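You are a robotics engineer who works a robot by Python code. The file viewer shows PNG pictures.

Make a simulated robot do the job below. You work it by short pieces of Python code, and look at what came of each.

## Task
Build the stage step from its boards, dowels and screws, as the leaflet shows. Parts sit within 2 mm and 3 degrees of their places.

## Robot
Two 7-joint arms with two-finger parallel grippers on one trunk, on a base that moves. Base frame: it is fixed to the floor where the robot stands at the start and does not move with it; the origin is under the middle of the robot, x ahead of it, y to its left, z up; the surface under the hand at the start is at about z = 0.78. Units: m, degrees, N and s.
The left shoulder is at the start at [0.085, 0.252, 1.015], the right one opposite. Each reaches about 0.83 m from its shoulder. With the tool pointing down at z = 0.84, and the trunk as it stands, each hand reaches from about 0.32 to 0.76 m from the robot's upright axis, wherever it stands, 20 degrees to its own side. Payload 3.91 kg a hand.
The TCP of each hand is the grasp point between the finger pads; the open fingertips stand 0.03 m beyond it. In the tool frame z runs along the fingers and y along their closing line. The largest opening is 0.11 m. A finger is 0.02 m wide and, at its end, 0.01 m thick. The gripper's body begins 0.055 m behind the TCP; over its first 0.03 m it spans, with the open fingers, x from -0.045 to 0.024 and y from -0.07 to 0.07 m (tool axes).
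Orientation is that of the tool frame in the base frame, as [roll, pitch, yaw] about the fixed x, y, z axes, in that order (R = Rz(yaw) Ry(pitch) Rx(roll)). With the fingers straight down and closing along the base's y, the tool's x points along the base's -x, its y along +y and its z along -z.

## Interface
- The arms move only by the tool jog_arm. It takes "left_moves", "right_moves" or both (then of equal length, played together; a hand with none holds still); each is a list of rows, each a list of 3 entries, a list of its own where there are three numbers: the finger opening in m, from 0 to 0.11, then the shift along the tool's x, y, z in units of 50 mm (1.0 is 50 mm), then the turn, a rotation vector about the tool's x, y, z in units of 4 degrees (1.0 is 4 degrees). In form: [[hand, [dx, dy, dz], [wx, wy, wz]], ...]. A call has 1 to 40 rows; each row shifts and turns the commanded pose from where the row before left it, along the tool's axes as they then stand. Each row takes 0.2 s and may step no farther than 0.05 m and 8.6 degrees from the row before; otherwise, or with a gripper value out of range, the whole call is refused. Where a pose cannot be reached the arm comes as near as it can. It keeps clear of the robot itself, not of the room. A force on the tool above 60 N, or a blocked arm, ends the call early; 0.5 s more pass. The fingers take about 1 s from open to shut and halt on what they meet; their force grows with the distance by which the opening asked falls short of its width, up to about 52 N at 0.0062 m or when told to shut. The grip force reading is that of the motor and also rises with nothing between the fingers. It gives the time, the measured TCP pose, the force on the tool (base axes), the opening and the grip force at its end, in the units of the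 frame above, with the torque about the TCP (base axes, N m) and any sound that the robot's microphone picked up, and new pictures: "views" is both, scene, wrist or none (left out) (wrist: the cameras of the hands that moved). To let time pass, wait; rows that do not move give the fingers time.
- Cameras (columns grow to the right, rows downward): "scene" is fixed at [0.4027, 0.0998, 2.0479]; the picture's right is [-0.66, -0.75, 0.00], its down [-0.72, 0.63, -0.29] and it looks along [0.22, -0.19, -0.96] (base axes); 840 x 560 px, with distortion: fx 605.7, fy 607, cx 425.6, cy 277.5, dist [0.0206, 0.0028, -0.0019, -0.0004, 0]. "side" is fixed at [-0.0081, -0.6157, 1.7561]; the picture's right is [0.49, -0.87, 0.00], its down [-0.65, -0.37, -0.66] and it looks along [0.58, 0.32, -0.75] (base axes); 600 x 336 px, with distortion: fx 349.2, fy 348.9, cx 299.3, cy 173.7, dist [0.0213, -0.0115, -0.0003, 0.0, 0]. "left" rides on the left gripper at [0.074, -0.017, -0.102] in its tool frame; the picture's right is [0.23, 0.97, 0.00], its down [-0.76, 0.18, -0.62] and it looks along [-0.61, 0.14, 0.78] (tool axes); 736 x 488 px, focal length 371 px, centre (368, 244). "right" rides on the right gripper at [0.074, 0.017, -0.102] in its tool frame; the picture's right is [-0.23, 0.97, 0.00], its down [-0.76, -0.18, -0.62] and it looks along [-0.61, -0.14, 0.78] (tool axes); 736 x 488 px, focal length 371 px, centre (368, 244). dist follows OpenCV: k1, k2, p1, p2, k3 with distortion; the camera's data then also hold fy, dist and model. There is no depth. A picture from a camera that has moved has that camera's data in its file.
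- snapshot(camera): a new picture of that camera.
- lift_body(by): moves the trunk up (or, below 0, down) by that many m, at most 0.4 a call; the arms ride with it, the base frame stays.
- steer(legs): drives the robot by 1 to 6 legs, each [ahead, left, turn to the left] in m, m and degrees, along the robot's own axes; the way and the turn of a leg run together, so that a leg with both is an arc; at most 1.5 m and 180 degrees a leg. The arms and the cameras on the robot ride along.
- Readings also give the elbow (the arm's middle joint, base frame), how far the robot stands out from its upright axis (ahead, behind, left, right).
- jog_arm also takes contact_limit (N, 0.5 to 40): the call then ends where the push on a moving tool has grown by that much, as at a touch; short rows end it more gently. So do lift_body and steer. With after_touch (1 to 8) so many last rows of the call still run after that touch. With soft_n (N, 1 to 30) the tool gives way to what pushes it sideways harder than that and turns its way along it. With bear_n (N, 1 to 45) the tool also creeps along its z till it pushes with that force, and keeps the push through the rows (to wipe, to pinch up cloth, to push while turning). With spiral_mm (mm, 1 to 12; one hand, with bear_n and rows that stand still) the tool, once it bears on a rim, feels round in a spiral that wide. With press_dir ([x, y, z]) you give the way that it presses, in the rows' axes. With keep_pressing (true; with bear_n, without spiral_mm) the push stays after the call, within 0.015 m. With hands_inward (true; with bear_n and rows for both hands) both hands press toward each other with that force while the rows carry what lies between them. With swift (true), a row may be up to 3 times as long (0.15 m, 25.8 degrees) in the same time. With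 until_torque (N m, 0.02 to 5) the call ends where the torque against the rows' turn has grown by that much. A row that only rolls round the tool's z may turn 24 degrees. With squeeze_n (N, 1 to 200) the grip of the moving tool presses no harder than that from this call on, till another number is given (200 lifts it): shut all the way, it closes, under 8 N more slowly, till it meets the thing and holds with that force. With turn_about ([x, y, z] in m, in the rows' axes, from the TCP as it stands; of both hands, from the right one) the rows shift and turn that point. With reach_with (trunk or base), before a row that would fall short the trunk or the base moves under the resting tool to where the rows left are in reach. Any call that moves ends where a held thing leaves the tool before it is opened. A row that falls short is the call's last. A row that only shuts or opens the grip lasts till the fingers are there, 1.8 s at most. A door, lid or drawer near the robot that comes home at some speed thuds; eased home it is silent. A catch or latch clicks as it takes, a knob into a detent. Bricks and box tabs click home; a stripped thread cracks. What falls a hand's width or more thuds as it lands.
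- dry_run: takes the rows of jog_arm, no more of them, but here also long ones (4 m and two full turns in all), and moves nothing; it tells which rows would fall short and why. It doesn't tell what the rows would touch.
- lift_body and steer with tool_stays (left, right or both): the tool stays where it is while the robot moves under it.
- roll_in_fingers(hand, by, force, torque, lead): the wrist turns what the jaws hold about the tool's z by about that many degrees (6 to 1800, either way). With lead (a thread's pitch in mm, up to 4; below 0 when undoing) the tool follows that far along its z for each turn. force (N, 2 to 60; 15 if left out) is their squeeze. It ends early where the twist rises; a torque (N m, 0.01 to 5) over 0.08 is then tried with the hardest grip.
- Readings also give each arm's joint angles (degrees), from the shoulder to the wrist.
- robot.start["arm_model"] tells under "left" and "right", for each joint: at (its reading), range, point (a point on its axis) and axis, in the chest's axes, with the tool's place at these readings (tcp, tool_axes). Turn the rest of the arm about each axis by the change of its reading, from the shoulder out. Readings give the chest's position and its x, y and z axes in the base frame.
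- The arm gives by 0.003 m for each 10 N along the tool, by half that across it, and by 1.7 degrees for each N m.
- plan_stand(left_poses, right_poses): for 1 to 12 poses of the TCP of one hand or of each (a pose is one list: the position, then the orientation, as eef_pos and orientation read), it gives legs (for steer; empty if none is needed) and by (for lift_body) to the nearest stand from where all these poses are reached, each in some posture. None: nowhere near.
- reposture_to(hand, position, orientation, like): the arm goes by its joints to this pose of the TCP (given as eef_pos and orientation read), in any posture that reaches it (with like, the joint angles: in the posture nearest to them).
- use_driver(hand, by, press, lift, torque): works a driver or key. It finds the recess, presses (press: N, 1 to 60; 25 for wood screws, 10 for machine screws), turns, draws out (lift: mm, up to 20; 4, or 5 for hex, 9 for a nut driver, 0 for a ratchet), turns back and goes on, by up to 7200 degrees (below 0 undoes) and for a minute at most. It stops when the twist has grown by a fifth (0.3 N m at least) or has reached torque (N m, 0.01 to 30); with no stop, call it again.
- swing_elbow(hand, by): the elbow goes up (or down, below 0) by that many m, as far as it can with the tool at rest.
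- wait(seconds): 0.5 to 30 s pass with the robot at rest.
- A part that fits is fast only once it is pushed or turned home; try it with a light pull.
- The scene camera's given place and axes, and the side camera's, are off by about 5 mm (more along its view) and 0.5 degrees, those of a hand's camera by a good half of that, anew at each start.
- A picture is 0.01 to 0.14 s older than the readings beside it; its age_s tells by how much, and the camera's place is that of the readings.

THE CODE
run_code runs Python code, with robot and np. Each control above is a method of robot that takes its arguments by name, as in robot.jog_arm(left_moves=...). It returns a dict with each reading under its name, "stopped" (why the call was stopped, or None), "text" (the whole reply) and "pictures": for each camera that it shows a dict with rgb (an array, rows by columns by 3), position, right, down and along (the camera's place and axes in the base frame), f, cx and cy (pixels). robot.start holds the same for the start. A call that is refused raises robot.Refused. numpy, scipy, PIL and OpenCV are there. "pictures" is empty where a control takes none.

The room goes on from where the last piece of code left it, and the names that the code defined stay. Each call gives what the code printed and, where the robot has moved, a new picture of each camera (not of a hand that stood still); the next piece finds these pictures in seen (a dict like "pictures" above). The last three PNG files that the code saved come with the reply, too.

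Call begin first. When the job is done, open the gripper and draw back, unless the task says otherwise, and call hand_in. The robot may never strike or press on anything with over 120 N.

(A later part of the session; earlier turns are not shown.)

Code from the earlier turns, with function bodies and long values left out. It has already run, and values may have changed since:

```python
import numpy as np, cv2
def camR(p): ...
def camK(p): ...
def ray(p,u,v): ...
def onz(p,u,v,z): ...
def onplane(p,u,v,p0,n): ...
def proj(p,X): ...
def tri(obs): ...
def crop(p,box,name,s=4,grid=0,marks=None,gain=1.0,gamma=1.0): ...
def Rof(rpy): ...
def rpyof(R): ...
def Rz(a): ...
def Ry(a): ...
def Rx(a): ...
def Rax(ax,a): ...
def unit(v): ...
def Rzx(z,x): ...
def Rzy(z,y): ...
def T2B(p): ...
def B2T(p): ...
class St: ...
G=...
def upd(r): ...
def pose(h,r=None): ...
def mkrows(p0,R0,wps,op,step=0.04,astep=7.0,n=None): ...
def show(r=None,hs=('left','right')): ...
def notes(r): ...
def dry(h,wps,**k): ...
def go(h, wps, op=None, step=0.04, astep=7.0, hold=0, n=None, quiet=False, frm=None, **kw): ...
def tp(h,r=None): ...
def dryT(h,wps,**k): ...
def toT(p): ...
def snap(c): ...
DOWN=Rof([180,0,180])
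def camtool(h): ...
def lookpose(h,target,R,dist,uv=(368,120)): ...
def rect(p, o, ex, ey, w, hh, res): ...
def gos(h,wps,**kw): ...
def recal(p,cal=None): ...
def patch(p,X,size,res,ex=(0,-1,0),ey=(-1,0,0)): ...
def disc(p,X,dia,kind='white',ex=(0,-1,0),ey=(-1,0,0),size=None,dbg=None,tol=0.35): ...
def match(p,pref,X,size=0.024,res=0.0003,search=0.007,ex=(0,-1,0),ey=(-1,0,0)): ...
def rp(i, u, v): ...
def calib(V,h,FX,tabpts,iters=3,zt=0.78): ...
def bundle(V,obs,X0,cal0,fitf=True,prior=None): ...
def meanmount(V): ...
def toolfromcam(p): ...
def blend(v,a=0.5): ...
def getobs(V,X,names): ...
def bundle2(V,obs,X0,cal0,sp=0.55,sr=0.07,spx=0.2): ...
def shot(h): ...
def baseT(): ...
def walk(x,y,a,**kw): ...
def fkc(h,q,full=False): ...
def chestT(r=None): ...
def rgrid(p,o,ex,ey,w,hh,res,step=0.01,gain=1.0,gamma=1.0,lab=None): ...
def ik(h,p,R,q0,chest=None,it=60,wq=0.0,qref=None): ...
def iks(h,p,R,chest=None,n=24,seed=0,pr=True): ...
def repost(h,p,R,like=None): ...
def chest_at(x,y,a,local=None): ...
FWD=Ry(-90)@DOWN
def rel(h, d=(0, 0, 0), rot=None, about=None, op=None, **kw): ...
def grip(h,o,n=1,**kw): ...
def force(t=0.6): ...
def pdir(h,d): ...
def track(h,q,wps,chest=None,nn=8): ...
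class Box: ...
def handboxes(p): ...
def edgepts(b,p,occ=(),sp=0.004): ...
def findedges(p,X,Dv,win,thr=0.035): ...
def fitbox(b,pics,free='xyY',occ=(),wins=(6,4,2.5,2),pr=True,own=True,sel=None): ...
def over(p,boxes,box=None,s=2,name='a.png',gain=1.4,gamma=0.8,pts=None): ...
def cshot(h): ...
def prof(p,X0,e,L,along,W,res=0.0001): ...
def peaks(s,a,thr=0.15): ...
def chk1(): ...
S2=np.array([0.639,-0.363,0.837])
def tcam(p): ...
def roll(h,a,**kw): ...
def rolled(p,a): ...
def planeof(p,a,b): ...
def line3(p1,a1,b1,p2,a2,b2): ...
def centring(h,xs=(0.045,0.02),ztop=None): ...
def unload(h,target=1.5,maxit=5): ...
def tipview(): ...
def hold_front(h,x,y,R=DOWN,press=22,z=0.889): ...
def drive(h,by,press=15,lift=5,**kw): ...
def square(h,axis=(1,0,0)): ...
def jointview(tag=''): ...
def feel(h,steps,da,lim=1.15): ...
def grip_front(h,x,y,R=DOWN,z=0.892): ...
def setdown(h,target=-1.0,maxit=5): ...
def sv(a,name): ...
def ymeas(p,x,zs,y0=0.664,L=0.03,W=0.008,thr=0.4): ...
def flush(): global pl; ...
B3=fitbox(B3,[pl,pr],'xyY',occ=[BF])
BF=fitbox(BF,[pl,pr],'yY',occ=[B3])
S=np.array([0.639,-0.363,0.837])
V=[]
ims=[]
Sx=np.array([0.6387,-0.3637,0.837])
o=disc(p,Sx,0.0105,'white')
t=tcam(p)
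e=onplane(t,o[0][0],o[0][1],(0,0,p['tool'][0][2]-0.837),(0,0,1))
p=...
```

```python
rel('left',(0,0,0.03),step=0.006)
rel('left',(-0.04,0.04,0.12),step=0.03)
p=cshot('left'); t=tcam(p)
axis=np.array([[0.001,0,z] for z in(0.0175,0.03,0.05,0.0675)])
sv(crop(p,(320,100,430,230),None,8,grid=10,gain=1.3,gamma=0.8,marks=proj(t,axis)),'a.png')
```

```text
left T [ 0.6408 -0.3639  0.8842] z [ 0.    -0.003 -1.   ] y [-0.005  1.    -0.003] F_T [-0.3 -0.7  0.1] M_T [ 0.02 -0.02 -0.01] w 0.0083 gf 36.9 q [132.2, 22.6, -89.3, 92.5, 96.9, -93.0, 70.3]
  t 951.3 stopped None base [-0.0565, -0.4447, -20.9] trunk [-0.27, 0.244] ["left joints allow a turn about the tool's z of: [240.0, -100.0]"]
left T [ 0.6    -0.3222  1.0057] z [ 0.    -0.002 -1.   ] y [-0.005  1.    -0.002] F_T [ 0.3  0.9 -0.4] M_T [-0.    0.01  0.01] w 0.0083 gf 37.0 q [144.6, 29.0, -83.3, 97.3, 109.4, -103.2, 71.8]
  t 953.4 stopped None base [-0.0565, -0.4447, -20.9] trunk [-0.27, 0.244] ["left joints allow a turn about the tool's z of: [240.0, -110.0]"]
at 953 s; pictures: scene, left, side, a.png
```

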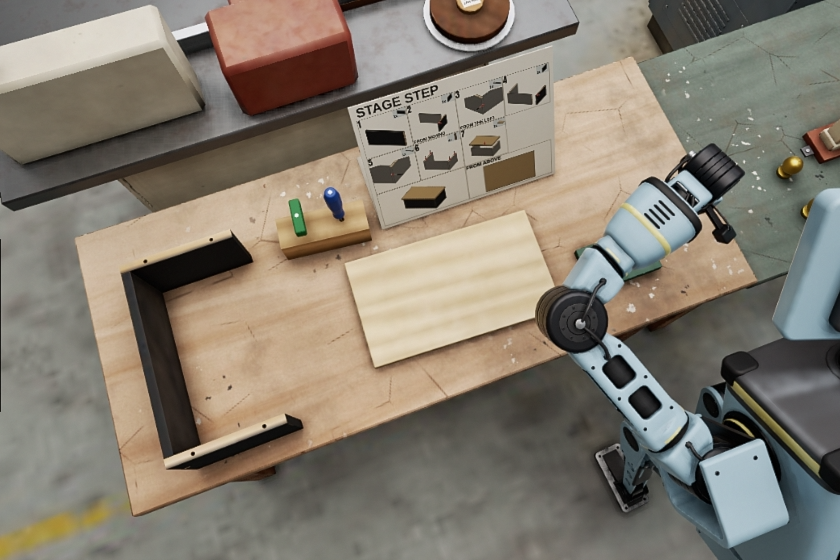

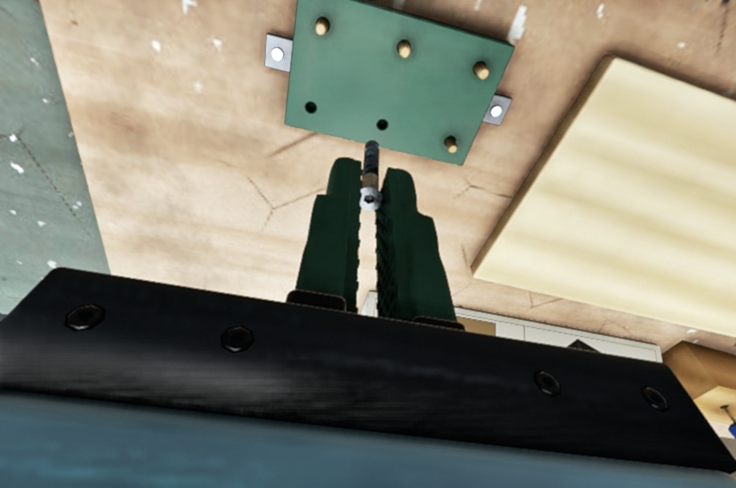

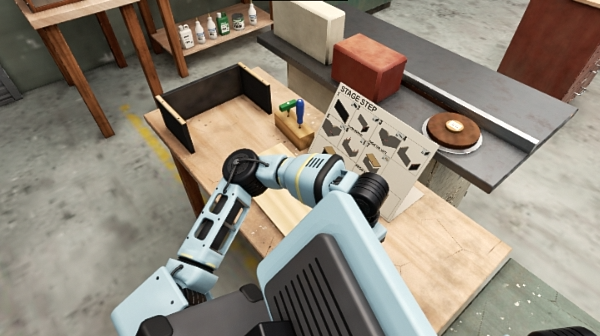

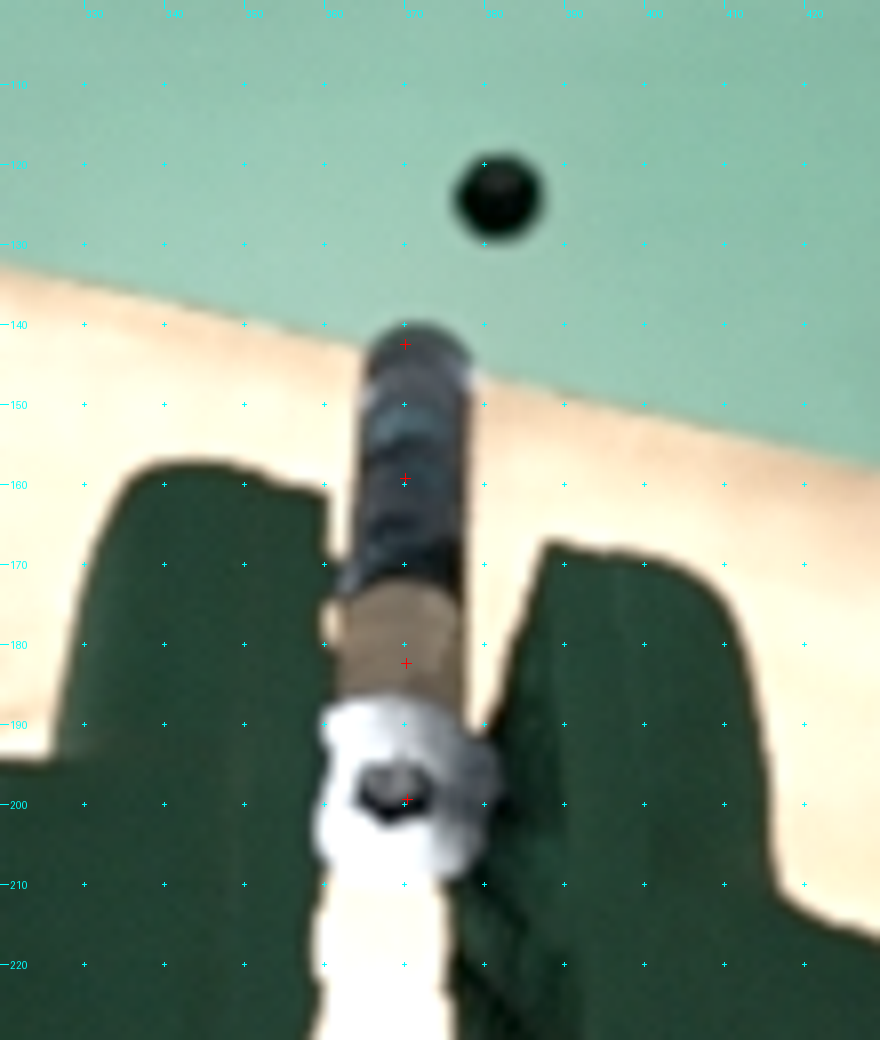

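```python
walk(-0.16,0.24,60)
show()
RDl=FWD@Rz(-90)
b=baseT()
print('level now'); o=iks('left',np.array([b[0]+0.33,0.658,0.87]),RDl)
ch=chest_at(0.06,0.24,60)
for x in(0.36,0.40,0.47):
    print('x',x)
    for a in(-90,0,90):
        q,e,el,m=ik('left',np.array([x,0.658,0.855]),RDl@Rz(a),[105,45,-95,125,140,25,15+a],ch); print(a,q.round(0),'%.4f %.0f'%(e,m),el.round(2))
print('holder'); 
for R_ in(DOWN,DOWN@Rz(180)):
    iks('right',np.array([0.585,0.658,0.889]),R_,ch); print()
```

```text
base [-0.1574  0.2407 58.1   ] None []
left T [0.0061 0.7186 1.0064] z [ 0.004 -0.003 -1.   ] y [-0.851  0.525 -0.005] F_T [ 0.2 -0.2  0.8] M_T [-0.03 -0.01  0.02] w 0.0083 gf 37.0 q [144.5, 29.1, -83.2, 97.4, 109.3, -103.2, 71.8]
right T [0.3062 0.4884 1.0602] z [ 0.005 -0.001 -1.   ] y [-0.848  0.53  -0.005] F_T [0.3 0.2 0.2] M_T [-0.02  0.    0.02] w 0.0597 gf 0.1 q [162.8, 50.7, -95.9, 104.4, 119.2, -106.4, 56.9]
  t 962.2 stopped None base [-0.0607, 0.2811, 37.1] trunk [-0.269, 0.245] []
level now
   q [ 71.  22. -53. 114.  29. -25. 105.] elbow [-0.31  0.67  0.76] margin 30
   q [ 84.  29. -68. 114.   5. -21. 140.] elbow [-0.32  0.72  0.82] margin 30
   q [ 124.   28. -114.  114.  -44.  -37. -142.] elbow [-0.28  0.78  0.99] margin 30
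   q [ 55.   5. -32. 114.  46. -41.  69.] elbow [-0.26  0.57  0.71] margin 28
   q [  55.    5.  -32.  114. -134.   41. -111.] elbow [-0.26  0.57  0.71] margin 28
   q [ 117.   30. -106.  114.  139.   32.   29.] elbow [-0.29  0.78  0.96] margin 25
x 0.36
-90 [ 159.   -8. -147.  119.  136.   78. -172.] 0.1695 0 [0.08 0.66 1.17]
0 [ 112.   33. -104.  116.  136.   30.   28.] 0.0000 28 [-0.11  0.77  0.94]
90 [ 124.   29. -117.  116.  131.   38.  -48.] 0.0000 28 [-0.08  0.77  0.99]
x 0.4
-90 [ 157.  -12. -147.  111.  139.   74. -172.] 0.1429 0 [0.1  0.65 1.16]
0 [ 114.   26. -104.  109.  137.   30.   30.] 0.0000 27 [-0.07  0.76  0.94]
90 [ 125.   22. -117.  109.  132.   38.  -46.] 0.0000 30 [-0.04  0.77  0.99]
x 0.47
-90 [ 152.  -17. -147.   96.  143.   65. -172.] 0.1029 0 [0.13 0.64 1.13]
0 [ 114.   15. -103.   95.  137.   27.   33.] 0.0000 27 [-0.    0.75  0.94]
90 [ 125.   11. -117.   95.  133.   36.  -40.] 0.0000 30 [0.02 0.75 0.99]
holder
   q [ 139.   35. -100.   76.  101.  -90.  100.] elbow [0.61 0.35 1.07] margin 25
   q [138.  35. -99.  76. -79.  91. -80.] elbow [0.61 0.35 1.07] margin 24
   q [-41. 145.  79.  76. 102. -90. 100.] elbow [0.61 0.35 1.07] margin 2
   q [-40. 145.  78.  76. -78.  89. -80.] elbow [0.61 0.35 1.08] margin 2

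   q [ 144.   34. -109.   76.  -73.   86.   99.] elbow [0.6  0.35 1.09] margin 26
   q [ 139.   35. -102.   76.  102.  -90.  -80.] elbow [0.61 0.35 1.07] margin 25
   q [-41. 145.  79.  76. 102. -90. -80.] elbow [0.61 0.35 1.07] margin 2
   q [-41. 145.  78.  76. -78.  90. 100.] elbow [0.61 0.35 1.07] margin 2
at 962 s; pictures: scene, right, left, side
```

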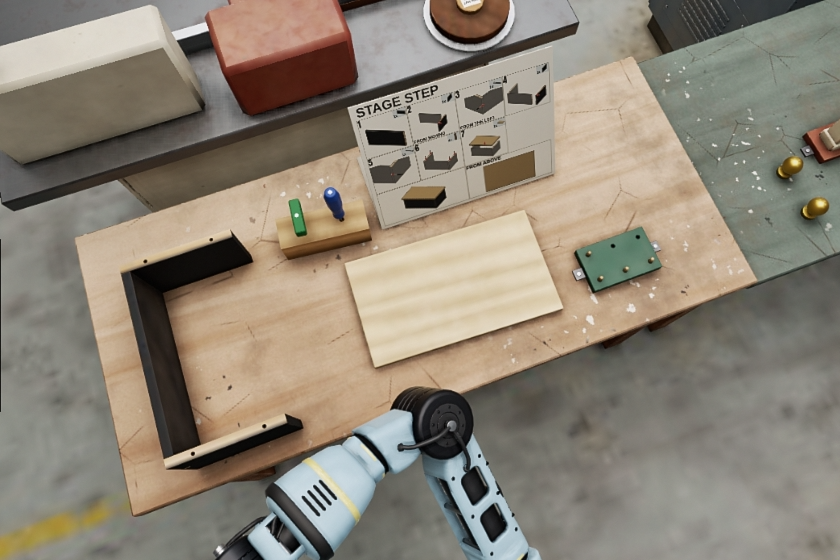

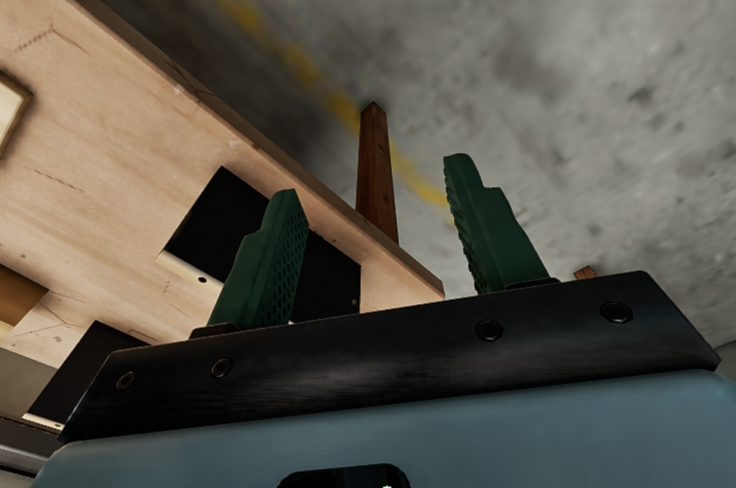

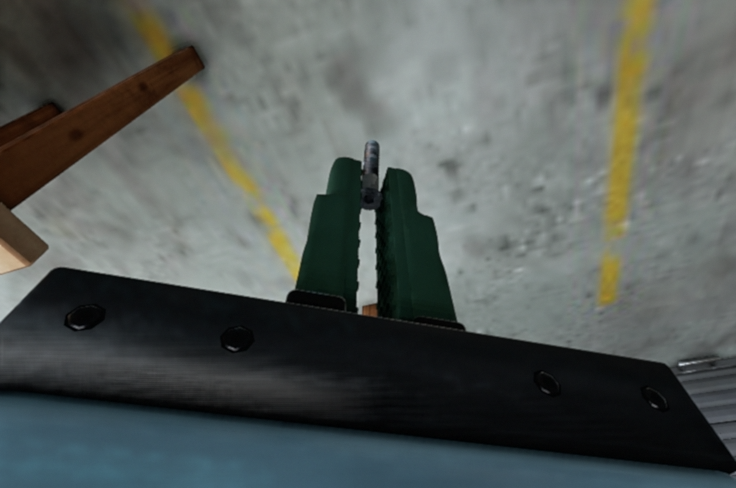

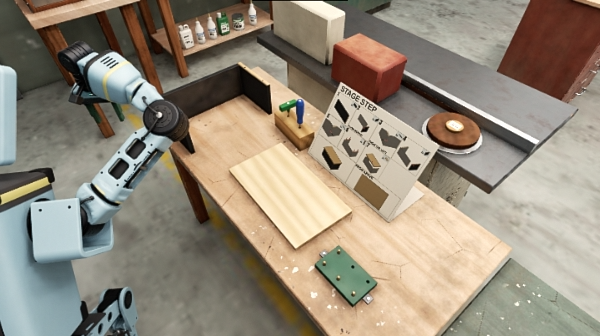

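```python
gos('right',[(np.array([0.36,0.56,1.06]),DOWN)],op=0.06)
repost('left',np.array([0.13,0.655,0.875]),RDl,like=[112,36,-104,118,137,30,28])
p=cshot('left'); t=tcam(p)
sv(crop(p,(320,100,430,230),None,8,grid=10,gain=1.3,gamma=0.8,marks=proj(t,axis)),'a.png')
print(G.last['stands out'])
```

```text
right T [0.3619 0.5592 1.0604] z [-0.002  0.004 -1.   ] y [0.007 1.    0.003] F_T [0.2 0.4 0.1] M_T [ 0.01 -0.01 -0.01] w 0.0597 gf 0.0 q [162.3, 41.1, -104.9, 83.5, 116.4, -103.0, 100.2]
  t 964.5 stopped None base [-0.0607, 0.2811, 37.0] trunk [-0.269, 0.245] ["right joints allow a turn about the tool's z of: [70.0, -270.0]"]
left T [0.1301 0.6546 0.8755] z [ 1.    -0.003 -0.002] y [-0.002  0.002 -1.   ] F_T [ 0.3 -0.4 -0.8] M_T [-0.    0.01  0.03] w 0.0083 gf 36.8 q [113.6, 38.0, -103.1, 122.0, 140.8, 30.8, 23.5]
  t 968.5 stopped None base [-0.0607, 0.2811, 37.0] trunk [-0.269, 0.245] []
[0.605, 0.319, 0.503, 0.524]
at 968 s; pictures: scene, right, left, side, a.png
```

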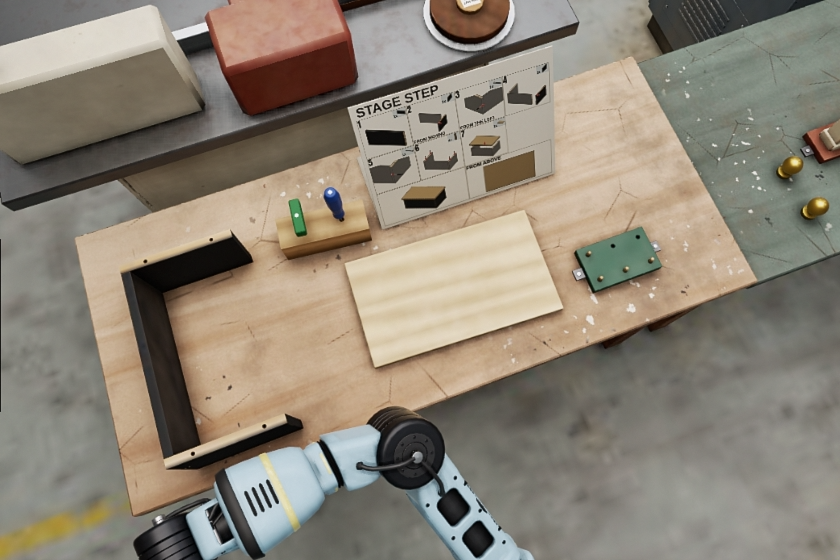

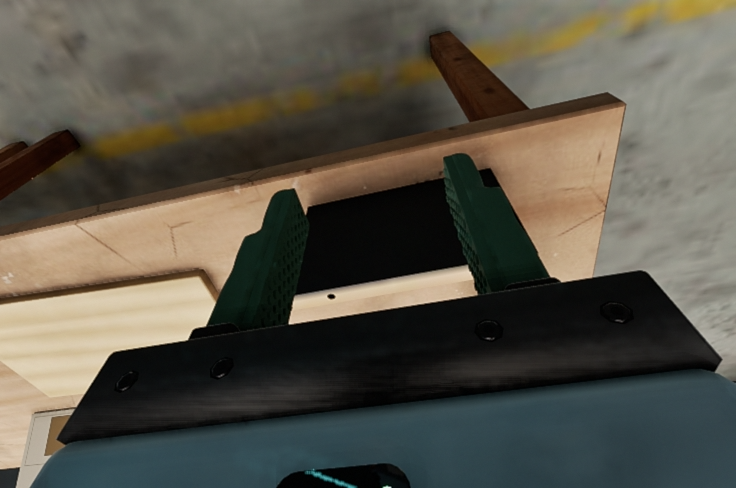

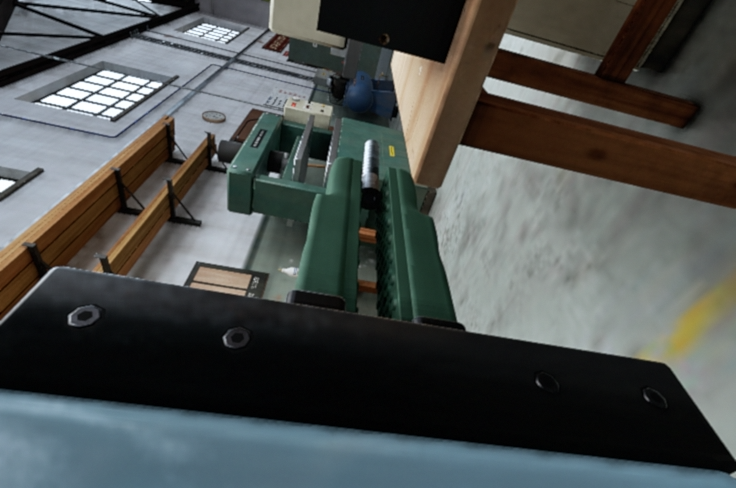

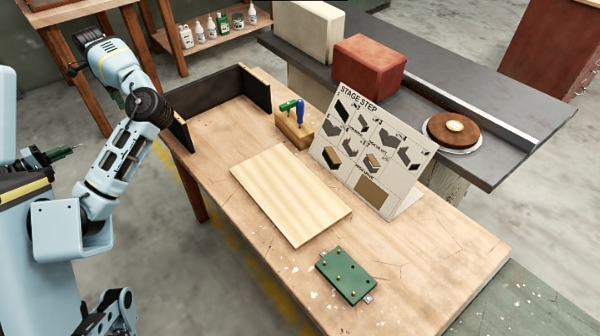

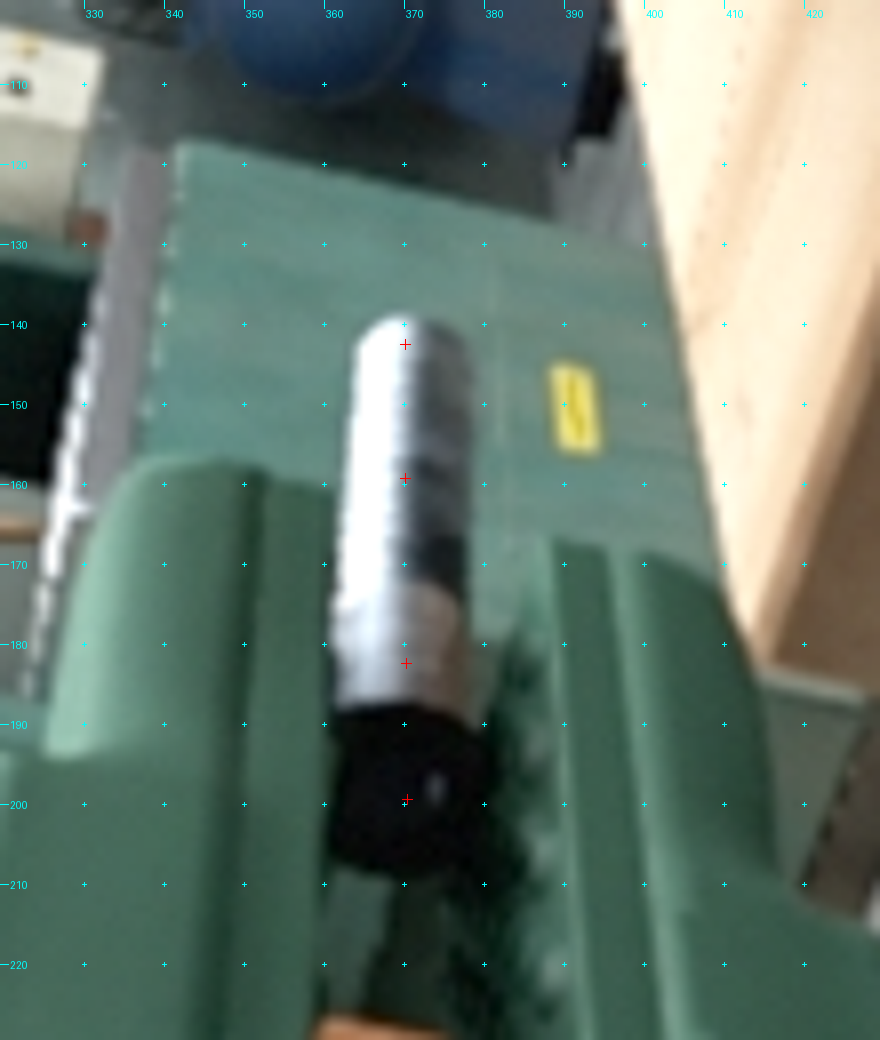

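```python
b=baseT(); walk(0.06,0.24,b[2])
show()
H2=np.array([0.505,0.658,0.8552])
gos('left',[(np.array([0.40,0.658,0.8552]),RDl)],step=0.02)
# right camera above the screw's line, looking down at tip and side
gos('right',[(np.array([0.515,0.645,1.02]),DOWN)],op=0.11,step=0.03)
pl=cshot('left'); pr=cshot('right')
over(pl,[B3],name='a.png',pts=[H2]); over(pr,[B3,BF],name='b.png',pts=[H2,tp('left')[0]+[0.0675,0,0]])
```

```text
base [ 0.0649  0.2463 58.    ] None []
left T [0.3496 0.6555 0.8759] z [ 1.    -0.003 -0.002] y [-0.002  0.002 -1.   ] F_T [ 0.4 -0.   0.7] M_T [ 0.02 -0.   -0.01] w 0.0083 gf 36.9 q [113.7, 38.0, -103.1, 121.9, 140.8, 30.8, 23.6]
right T [0.5797 0.5619 1.06  ] z [-0.003  0.    -1.   ] y [0.002 1.    0.   ] F_T [-1.  -0.2  1.3] M_T [-0.03  0.01 -0.04] w 0.0597 gf 0.1 q [162.7, 40.9, -105.8, 83.4, 116.9, -102.7, 99.9]
  t 971.2 stopped None base [0.1489, 0.2067, 37.0] trunk [-0.271, 0.244] []
left T [0.3981 0.6571 0.8531] z [ 1.    -0.003 -0.002] y [-0.002  0.002 -1.   ] F_T [ 0.2 -0.2  0.6] M_T [0.05 0.01 0.06] w 0.0083 gf 37.0 q [110.2, 29.7, -101.2, 111.6, 138.6, 29.2, 25.1]
  t 972.3 stopped None base [0.149, 0.2067, 37.0] trunk [-0.271, 0.244] ["left joints allow a turn about the tool's z of: [240.0, -180.0]"]
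right T [0.5171 0.6439 1.0202] z [-0.003  0.    -1.   ] y [0.002 1.    0.   ] F_T [ 0.3 -0.8 -0.7] M_T [0.02 0.01 0.01] w 0.1099 gf 0.0 q [156.1, 26.9, -105.3, 76.2, 116.8, -96.1, 105.3]
  t 973.6 stopped None base [0.149, 0.2067, 37.0] trunk [-0.271, 0.244] ["right joints allow a turn about the tool's z of: [70.0, -280.0]"]
at 974 s; pictures: scene, right, left, side, a.png, b.png
```

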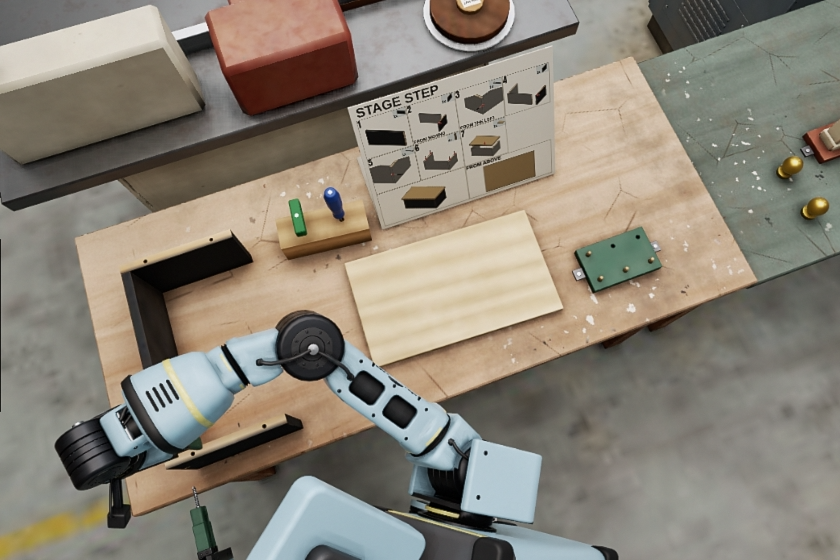

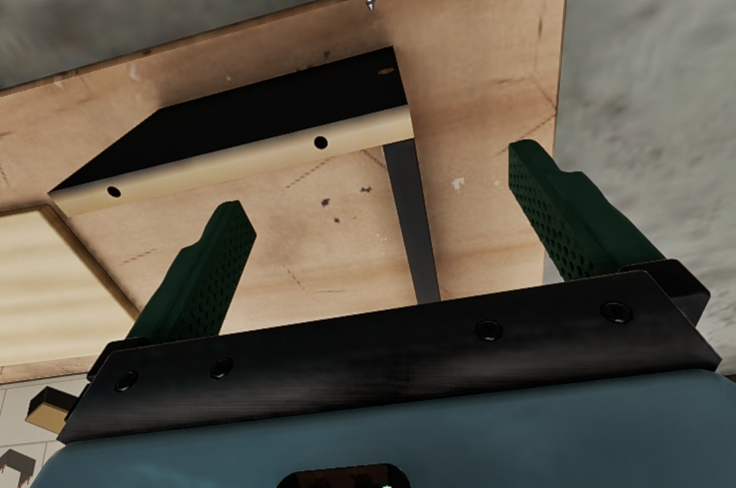

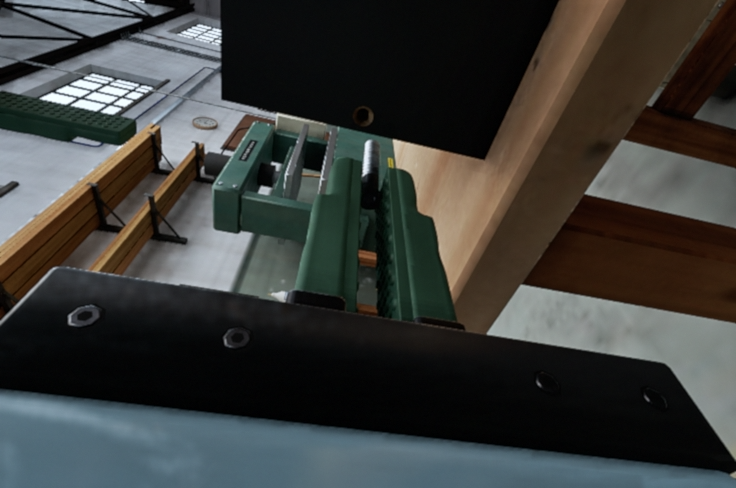

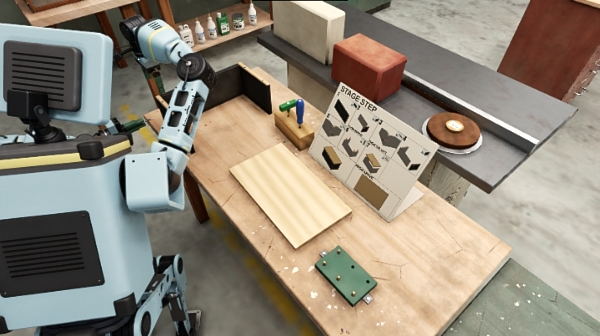

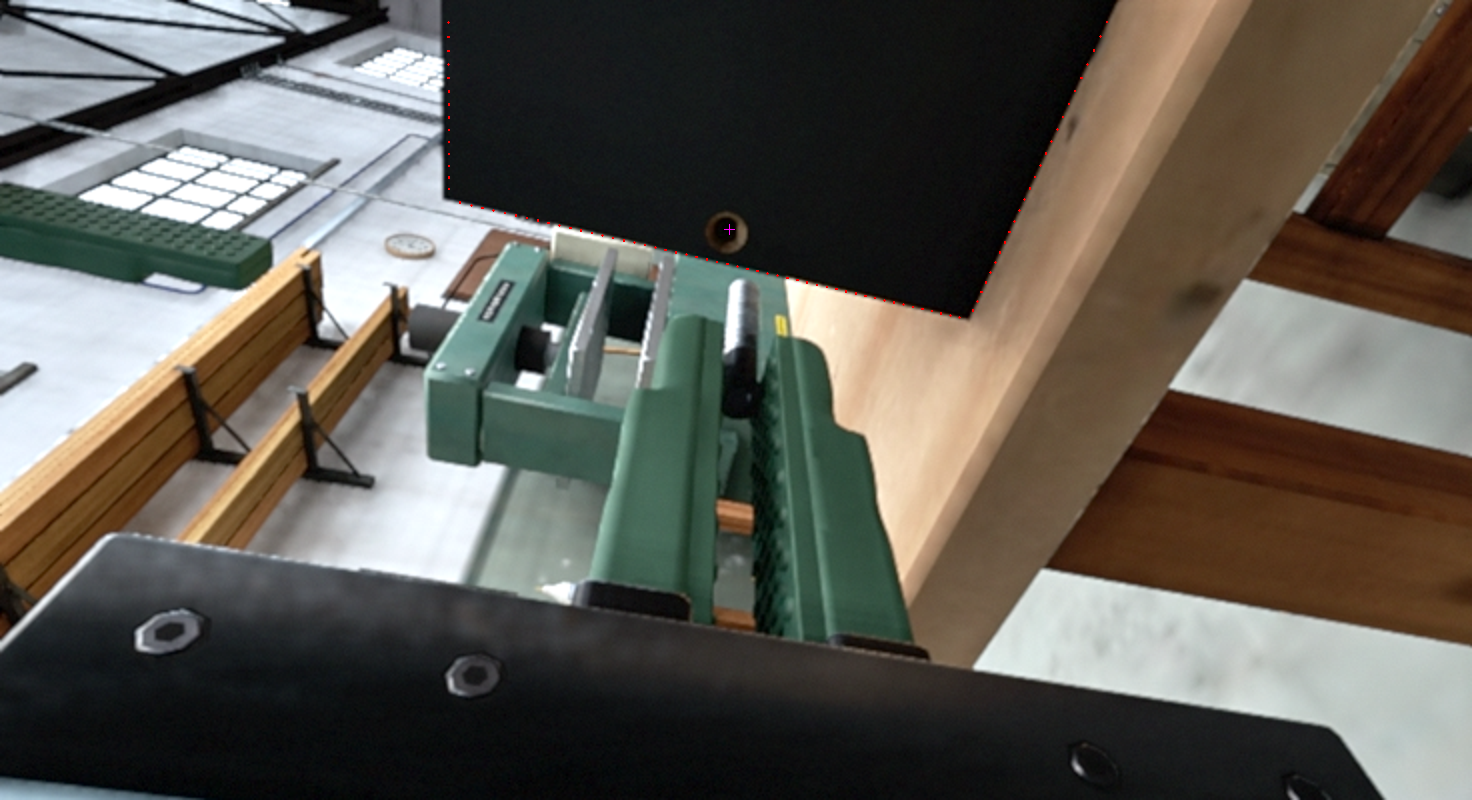

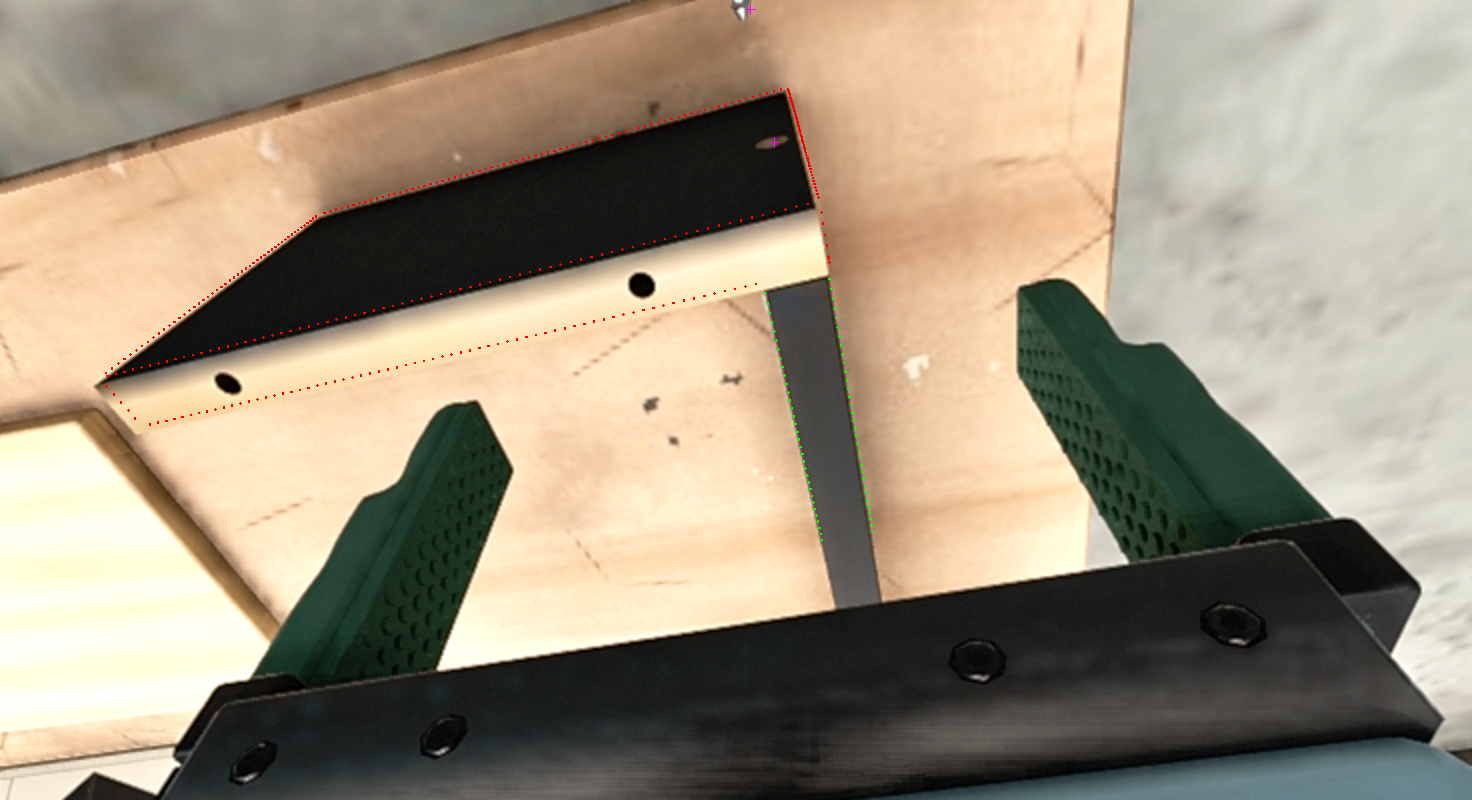

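```python
gos('right',[(np.array([0.475,0.640,0.99]),DOWN)],step=0.02)
rel('left',(0.028,0.0015,0.0025),step=0.01)
def tipv():
    global pl,pr
    pl=cshot('left'); pr=cshot('right')
    sv(rgrid(pr,(0.515,0.685,0.8555),(0,-1,0),(-1,0,0),0.054,0.09,0.0001,step=0.005,gain=1.6,gamma=0.7),'a.png')
    sv(crop(pl,(330,100,410,180),None,10,grid=10,gain=2,gamma=0.6),'b.png')
tipv()
print(pr['position'],pl['position'])
```

```text
right T [0.4743 0.6427 0.9885] z [ 0.005 -0.002 -1.   ] y [ 0.002  1.    -0.002] F_T [0.4 0.5 0.4] M_T [-0.02  0.   -0.01] w 0.1099 gf 0.1 q [154.7, 26.5, -105.0, 85.0, 115.9, -91.7, 113.6]
  t 974.8 stopped None base [0.149, 0.2067, 37.0] trunk [-0.271, 0.244] ["right joints allow a turn about the tool's z of: [60.0, -290.0]"]
left T [0.4253 0.6606 0.8574] z [ 1.    -0.003 -0.003] y [-0.003  0.    -1.   ] F_T [-0.1 -0.4  0.5] M_T [ 0.   -0.01  0.01] w 0.0083 gf 37.0 q [110.9, 25.4, -100.4, 106.5, 140.1, 28.2, 25.3]
  t 975.9 stopped None base [0.149, 0.2067, 37.0] trunk [-0.271, 0.244] ["left joints allow a turn about the tool's z of: [240.0, -180.0]"]
[0.3958 0.658  1.0951] [0.3281 0.5884 0.8744]
at 976 s; pictures: scene, right, left, side, a.png, b.png
```

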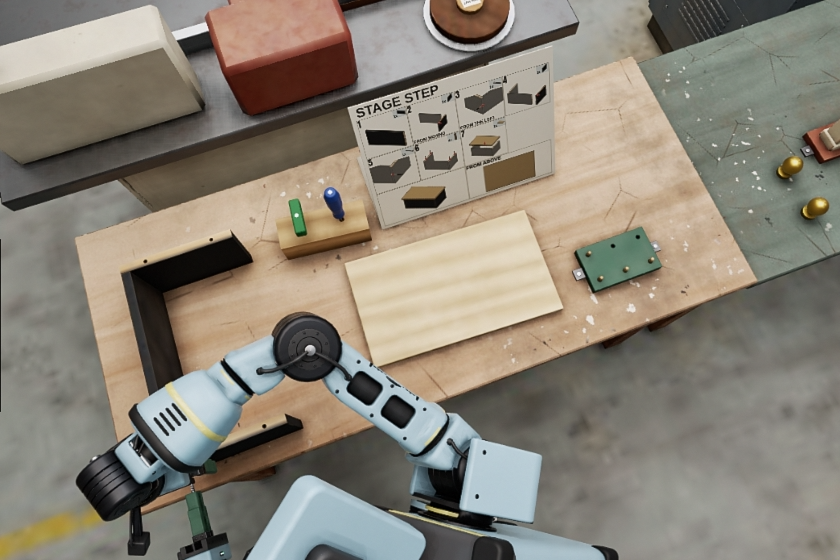

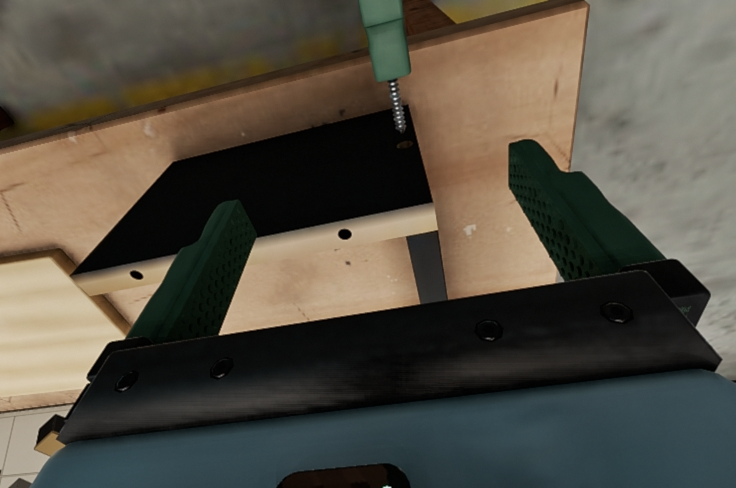

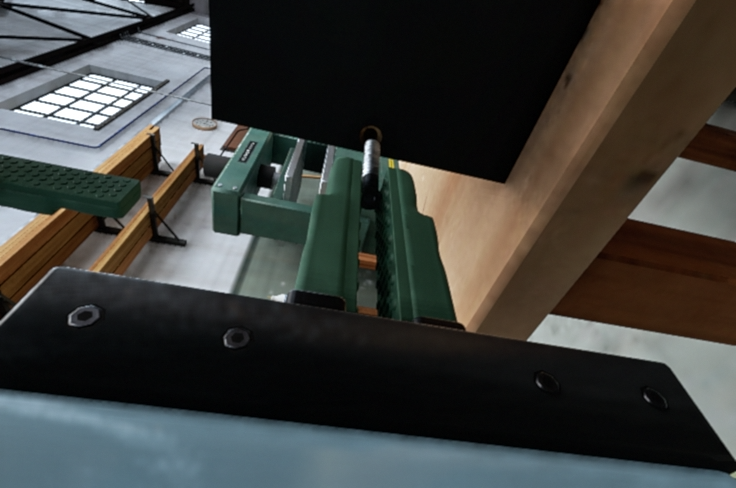

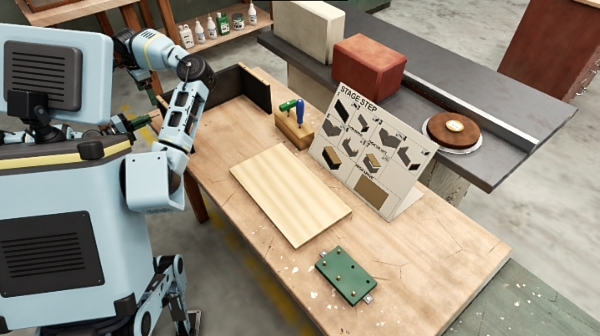

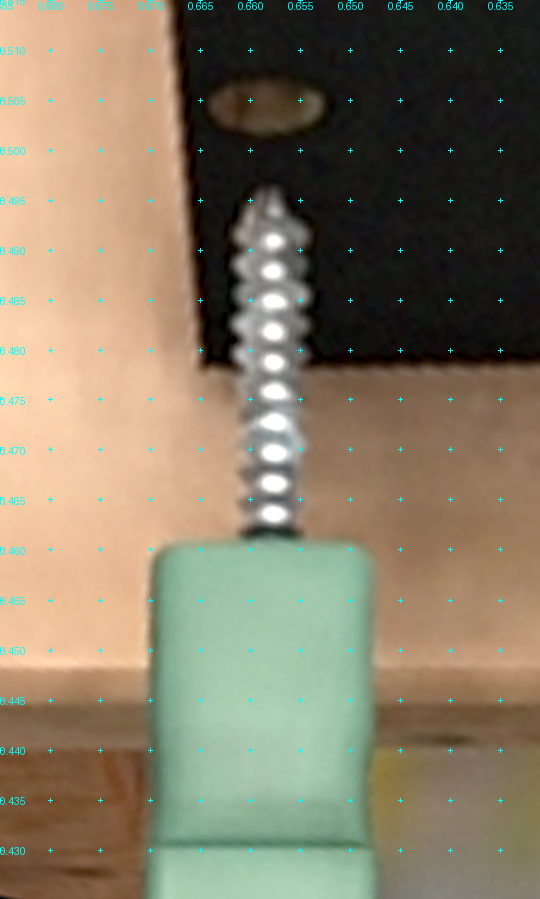

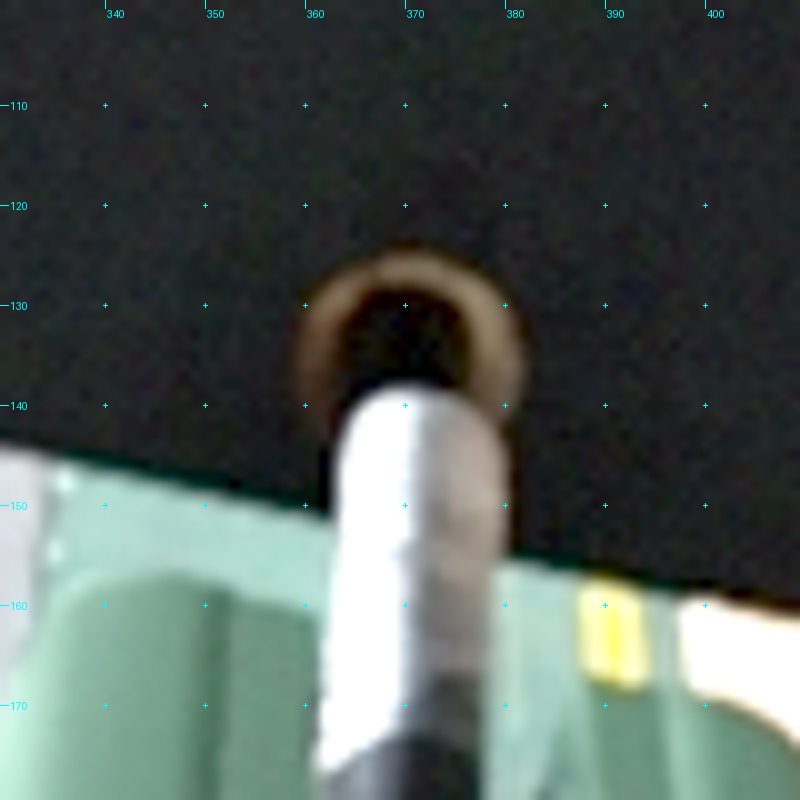

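```python
p0=tp('left')[0]
r=rel('left',(0.016,0.0004,0.0003),step=0.004,contact_limit=2.5)
force()
if not r['stopped']:
    r=rel('left',(0.018,0,0),step=0.003,contact_limit=2.5)
    force()
print(tp('left')[0]-p0)
tipv()
```

```text
left T [0.4441 0.6597 0.8571] z [ 1.    -0.005 -0.002] y [-0.002  0.    -1.   ] F_T [0.7 0.3 0.9] M_T [-0.01  0.05  0.  ] w 0.0083 gf 37.1 q [110.9, 22.7, -99.8, 103.2, 140.4, 27.3, 25.6]
  t 977.4 stopped None base [0.149, 0.2067, 37.0] trunk [-0.271, 0.244] ["left joints allow a turn about the tool's z of: [240.0, -180.0]"]
left F [-0.1  0.1 -0. ] M [0.03 0.   0.02] right F [ 0.1 -0.2  0. ] M [-0.02  0.    0.02]
left T [0.456  0.6608 0.858 ] z [ 1.    -0.003 -0.003] y [-0.003  0.    -1.   ] F_T [0.3 1.2 0.7] M_T [ 0.06 -0.01  0.01] w 0.0083 gf 37.2 q [110.8, 20.8, -99.4, 100.7, 140.5, 26.6, 25.8]
  t 979.6 stopped stopped in row 6 (left hand): the force on the tool changed by as much as was asked; the commanded pose now lies on the row's line, as far along as the tool got base [0.149, 0.2067, 37.0] trunk [-0.271, 0.243] ["left joints allow a turn about the tool's z of: [250.0, -180.0]", "stopped in row 6 (left hand): the force on the tool changed by as much as was asked; the commanded pose now lies on the row's line, as far along as the tool got"]
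left F [ 0.  -0.4 -0.1] M [ 0.02  0.02 -0.02] right F [-0.2 -0.3  0.2] M [ 0.02  0.01 -0.01]
[0.0307 0.0002 0.0006]
at 980 s; pictures: scene, left, side, a.png, b.png
```

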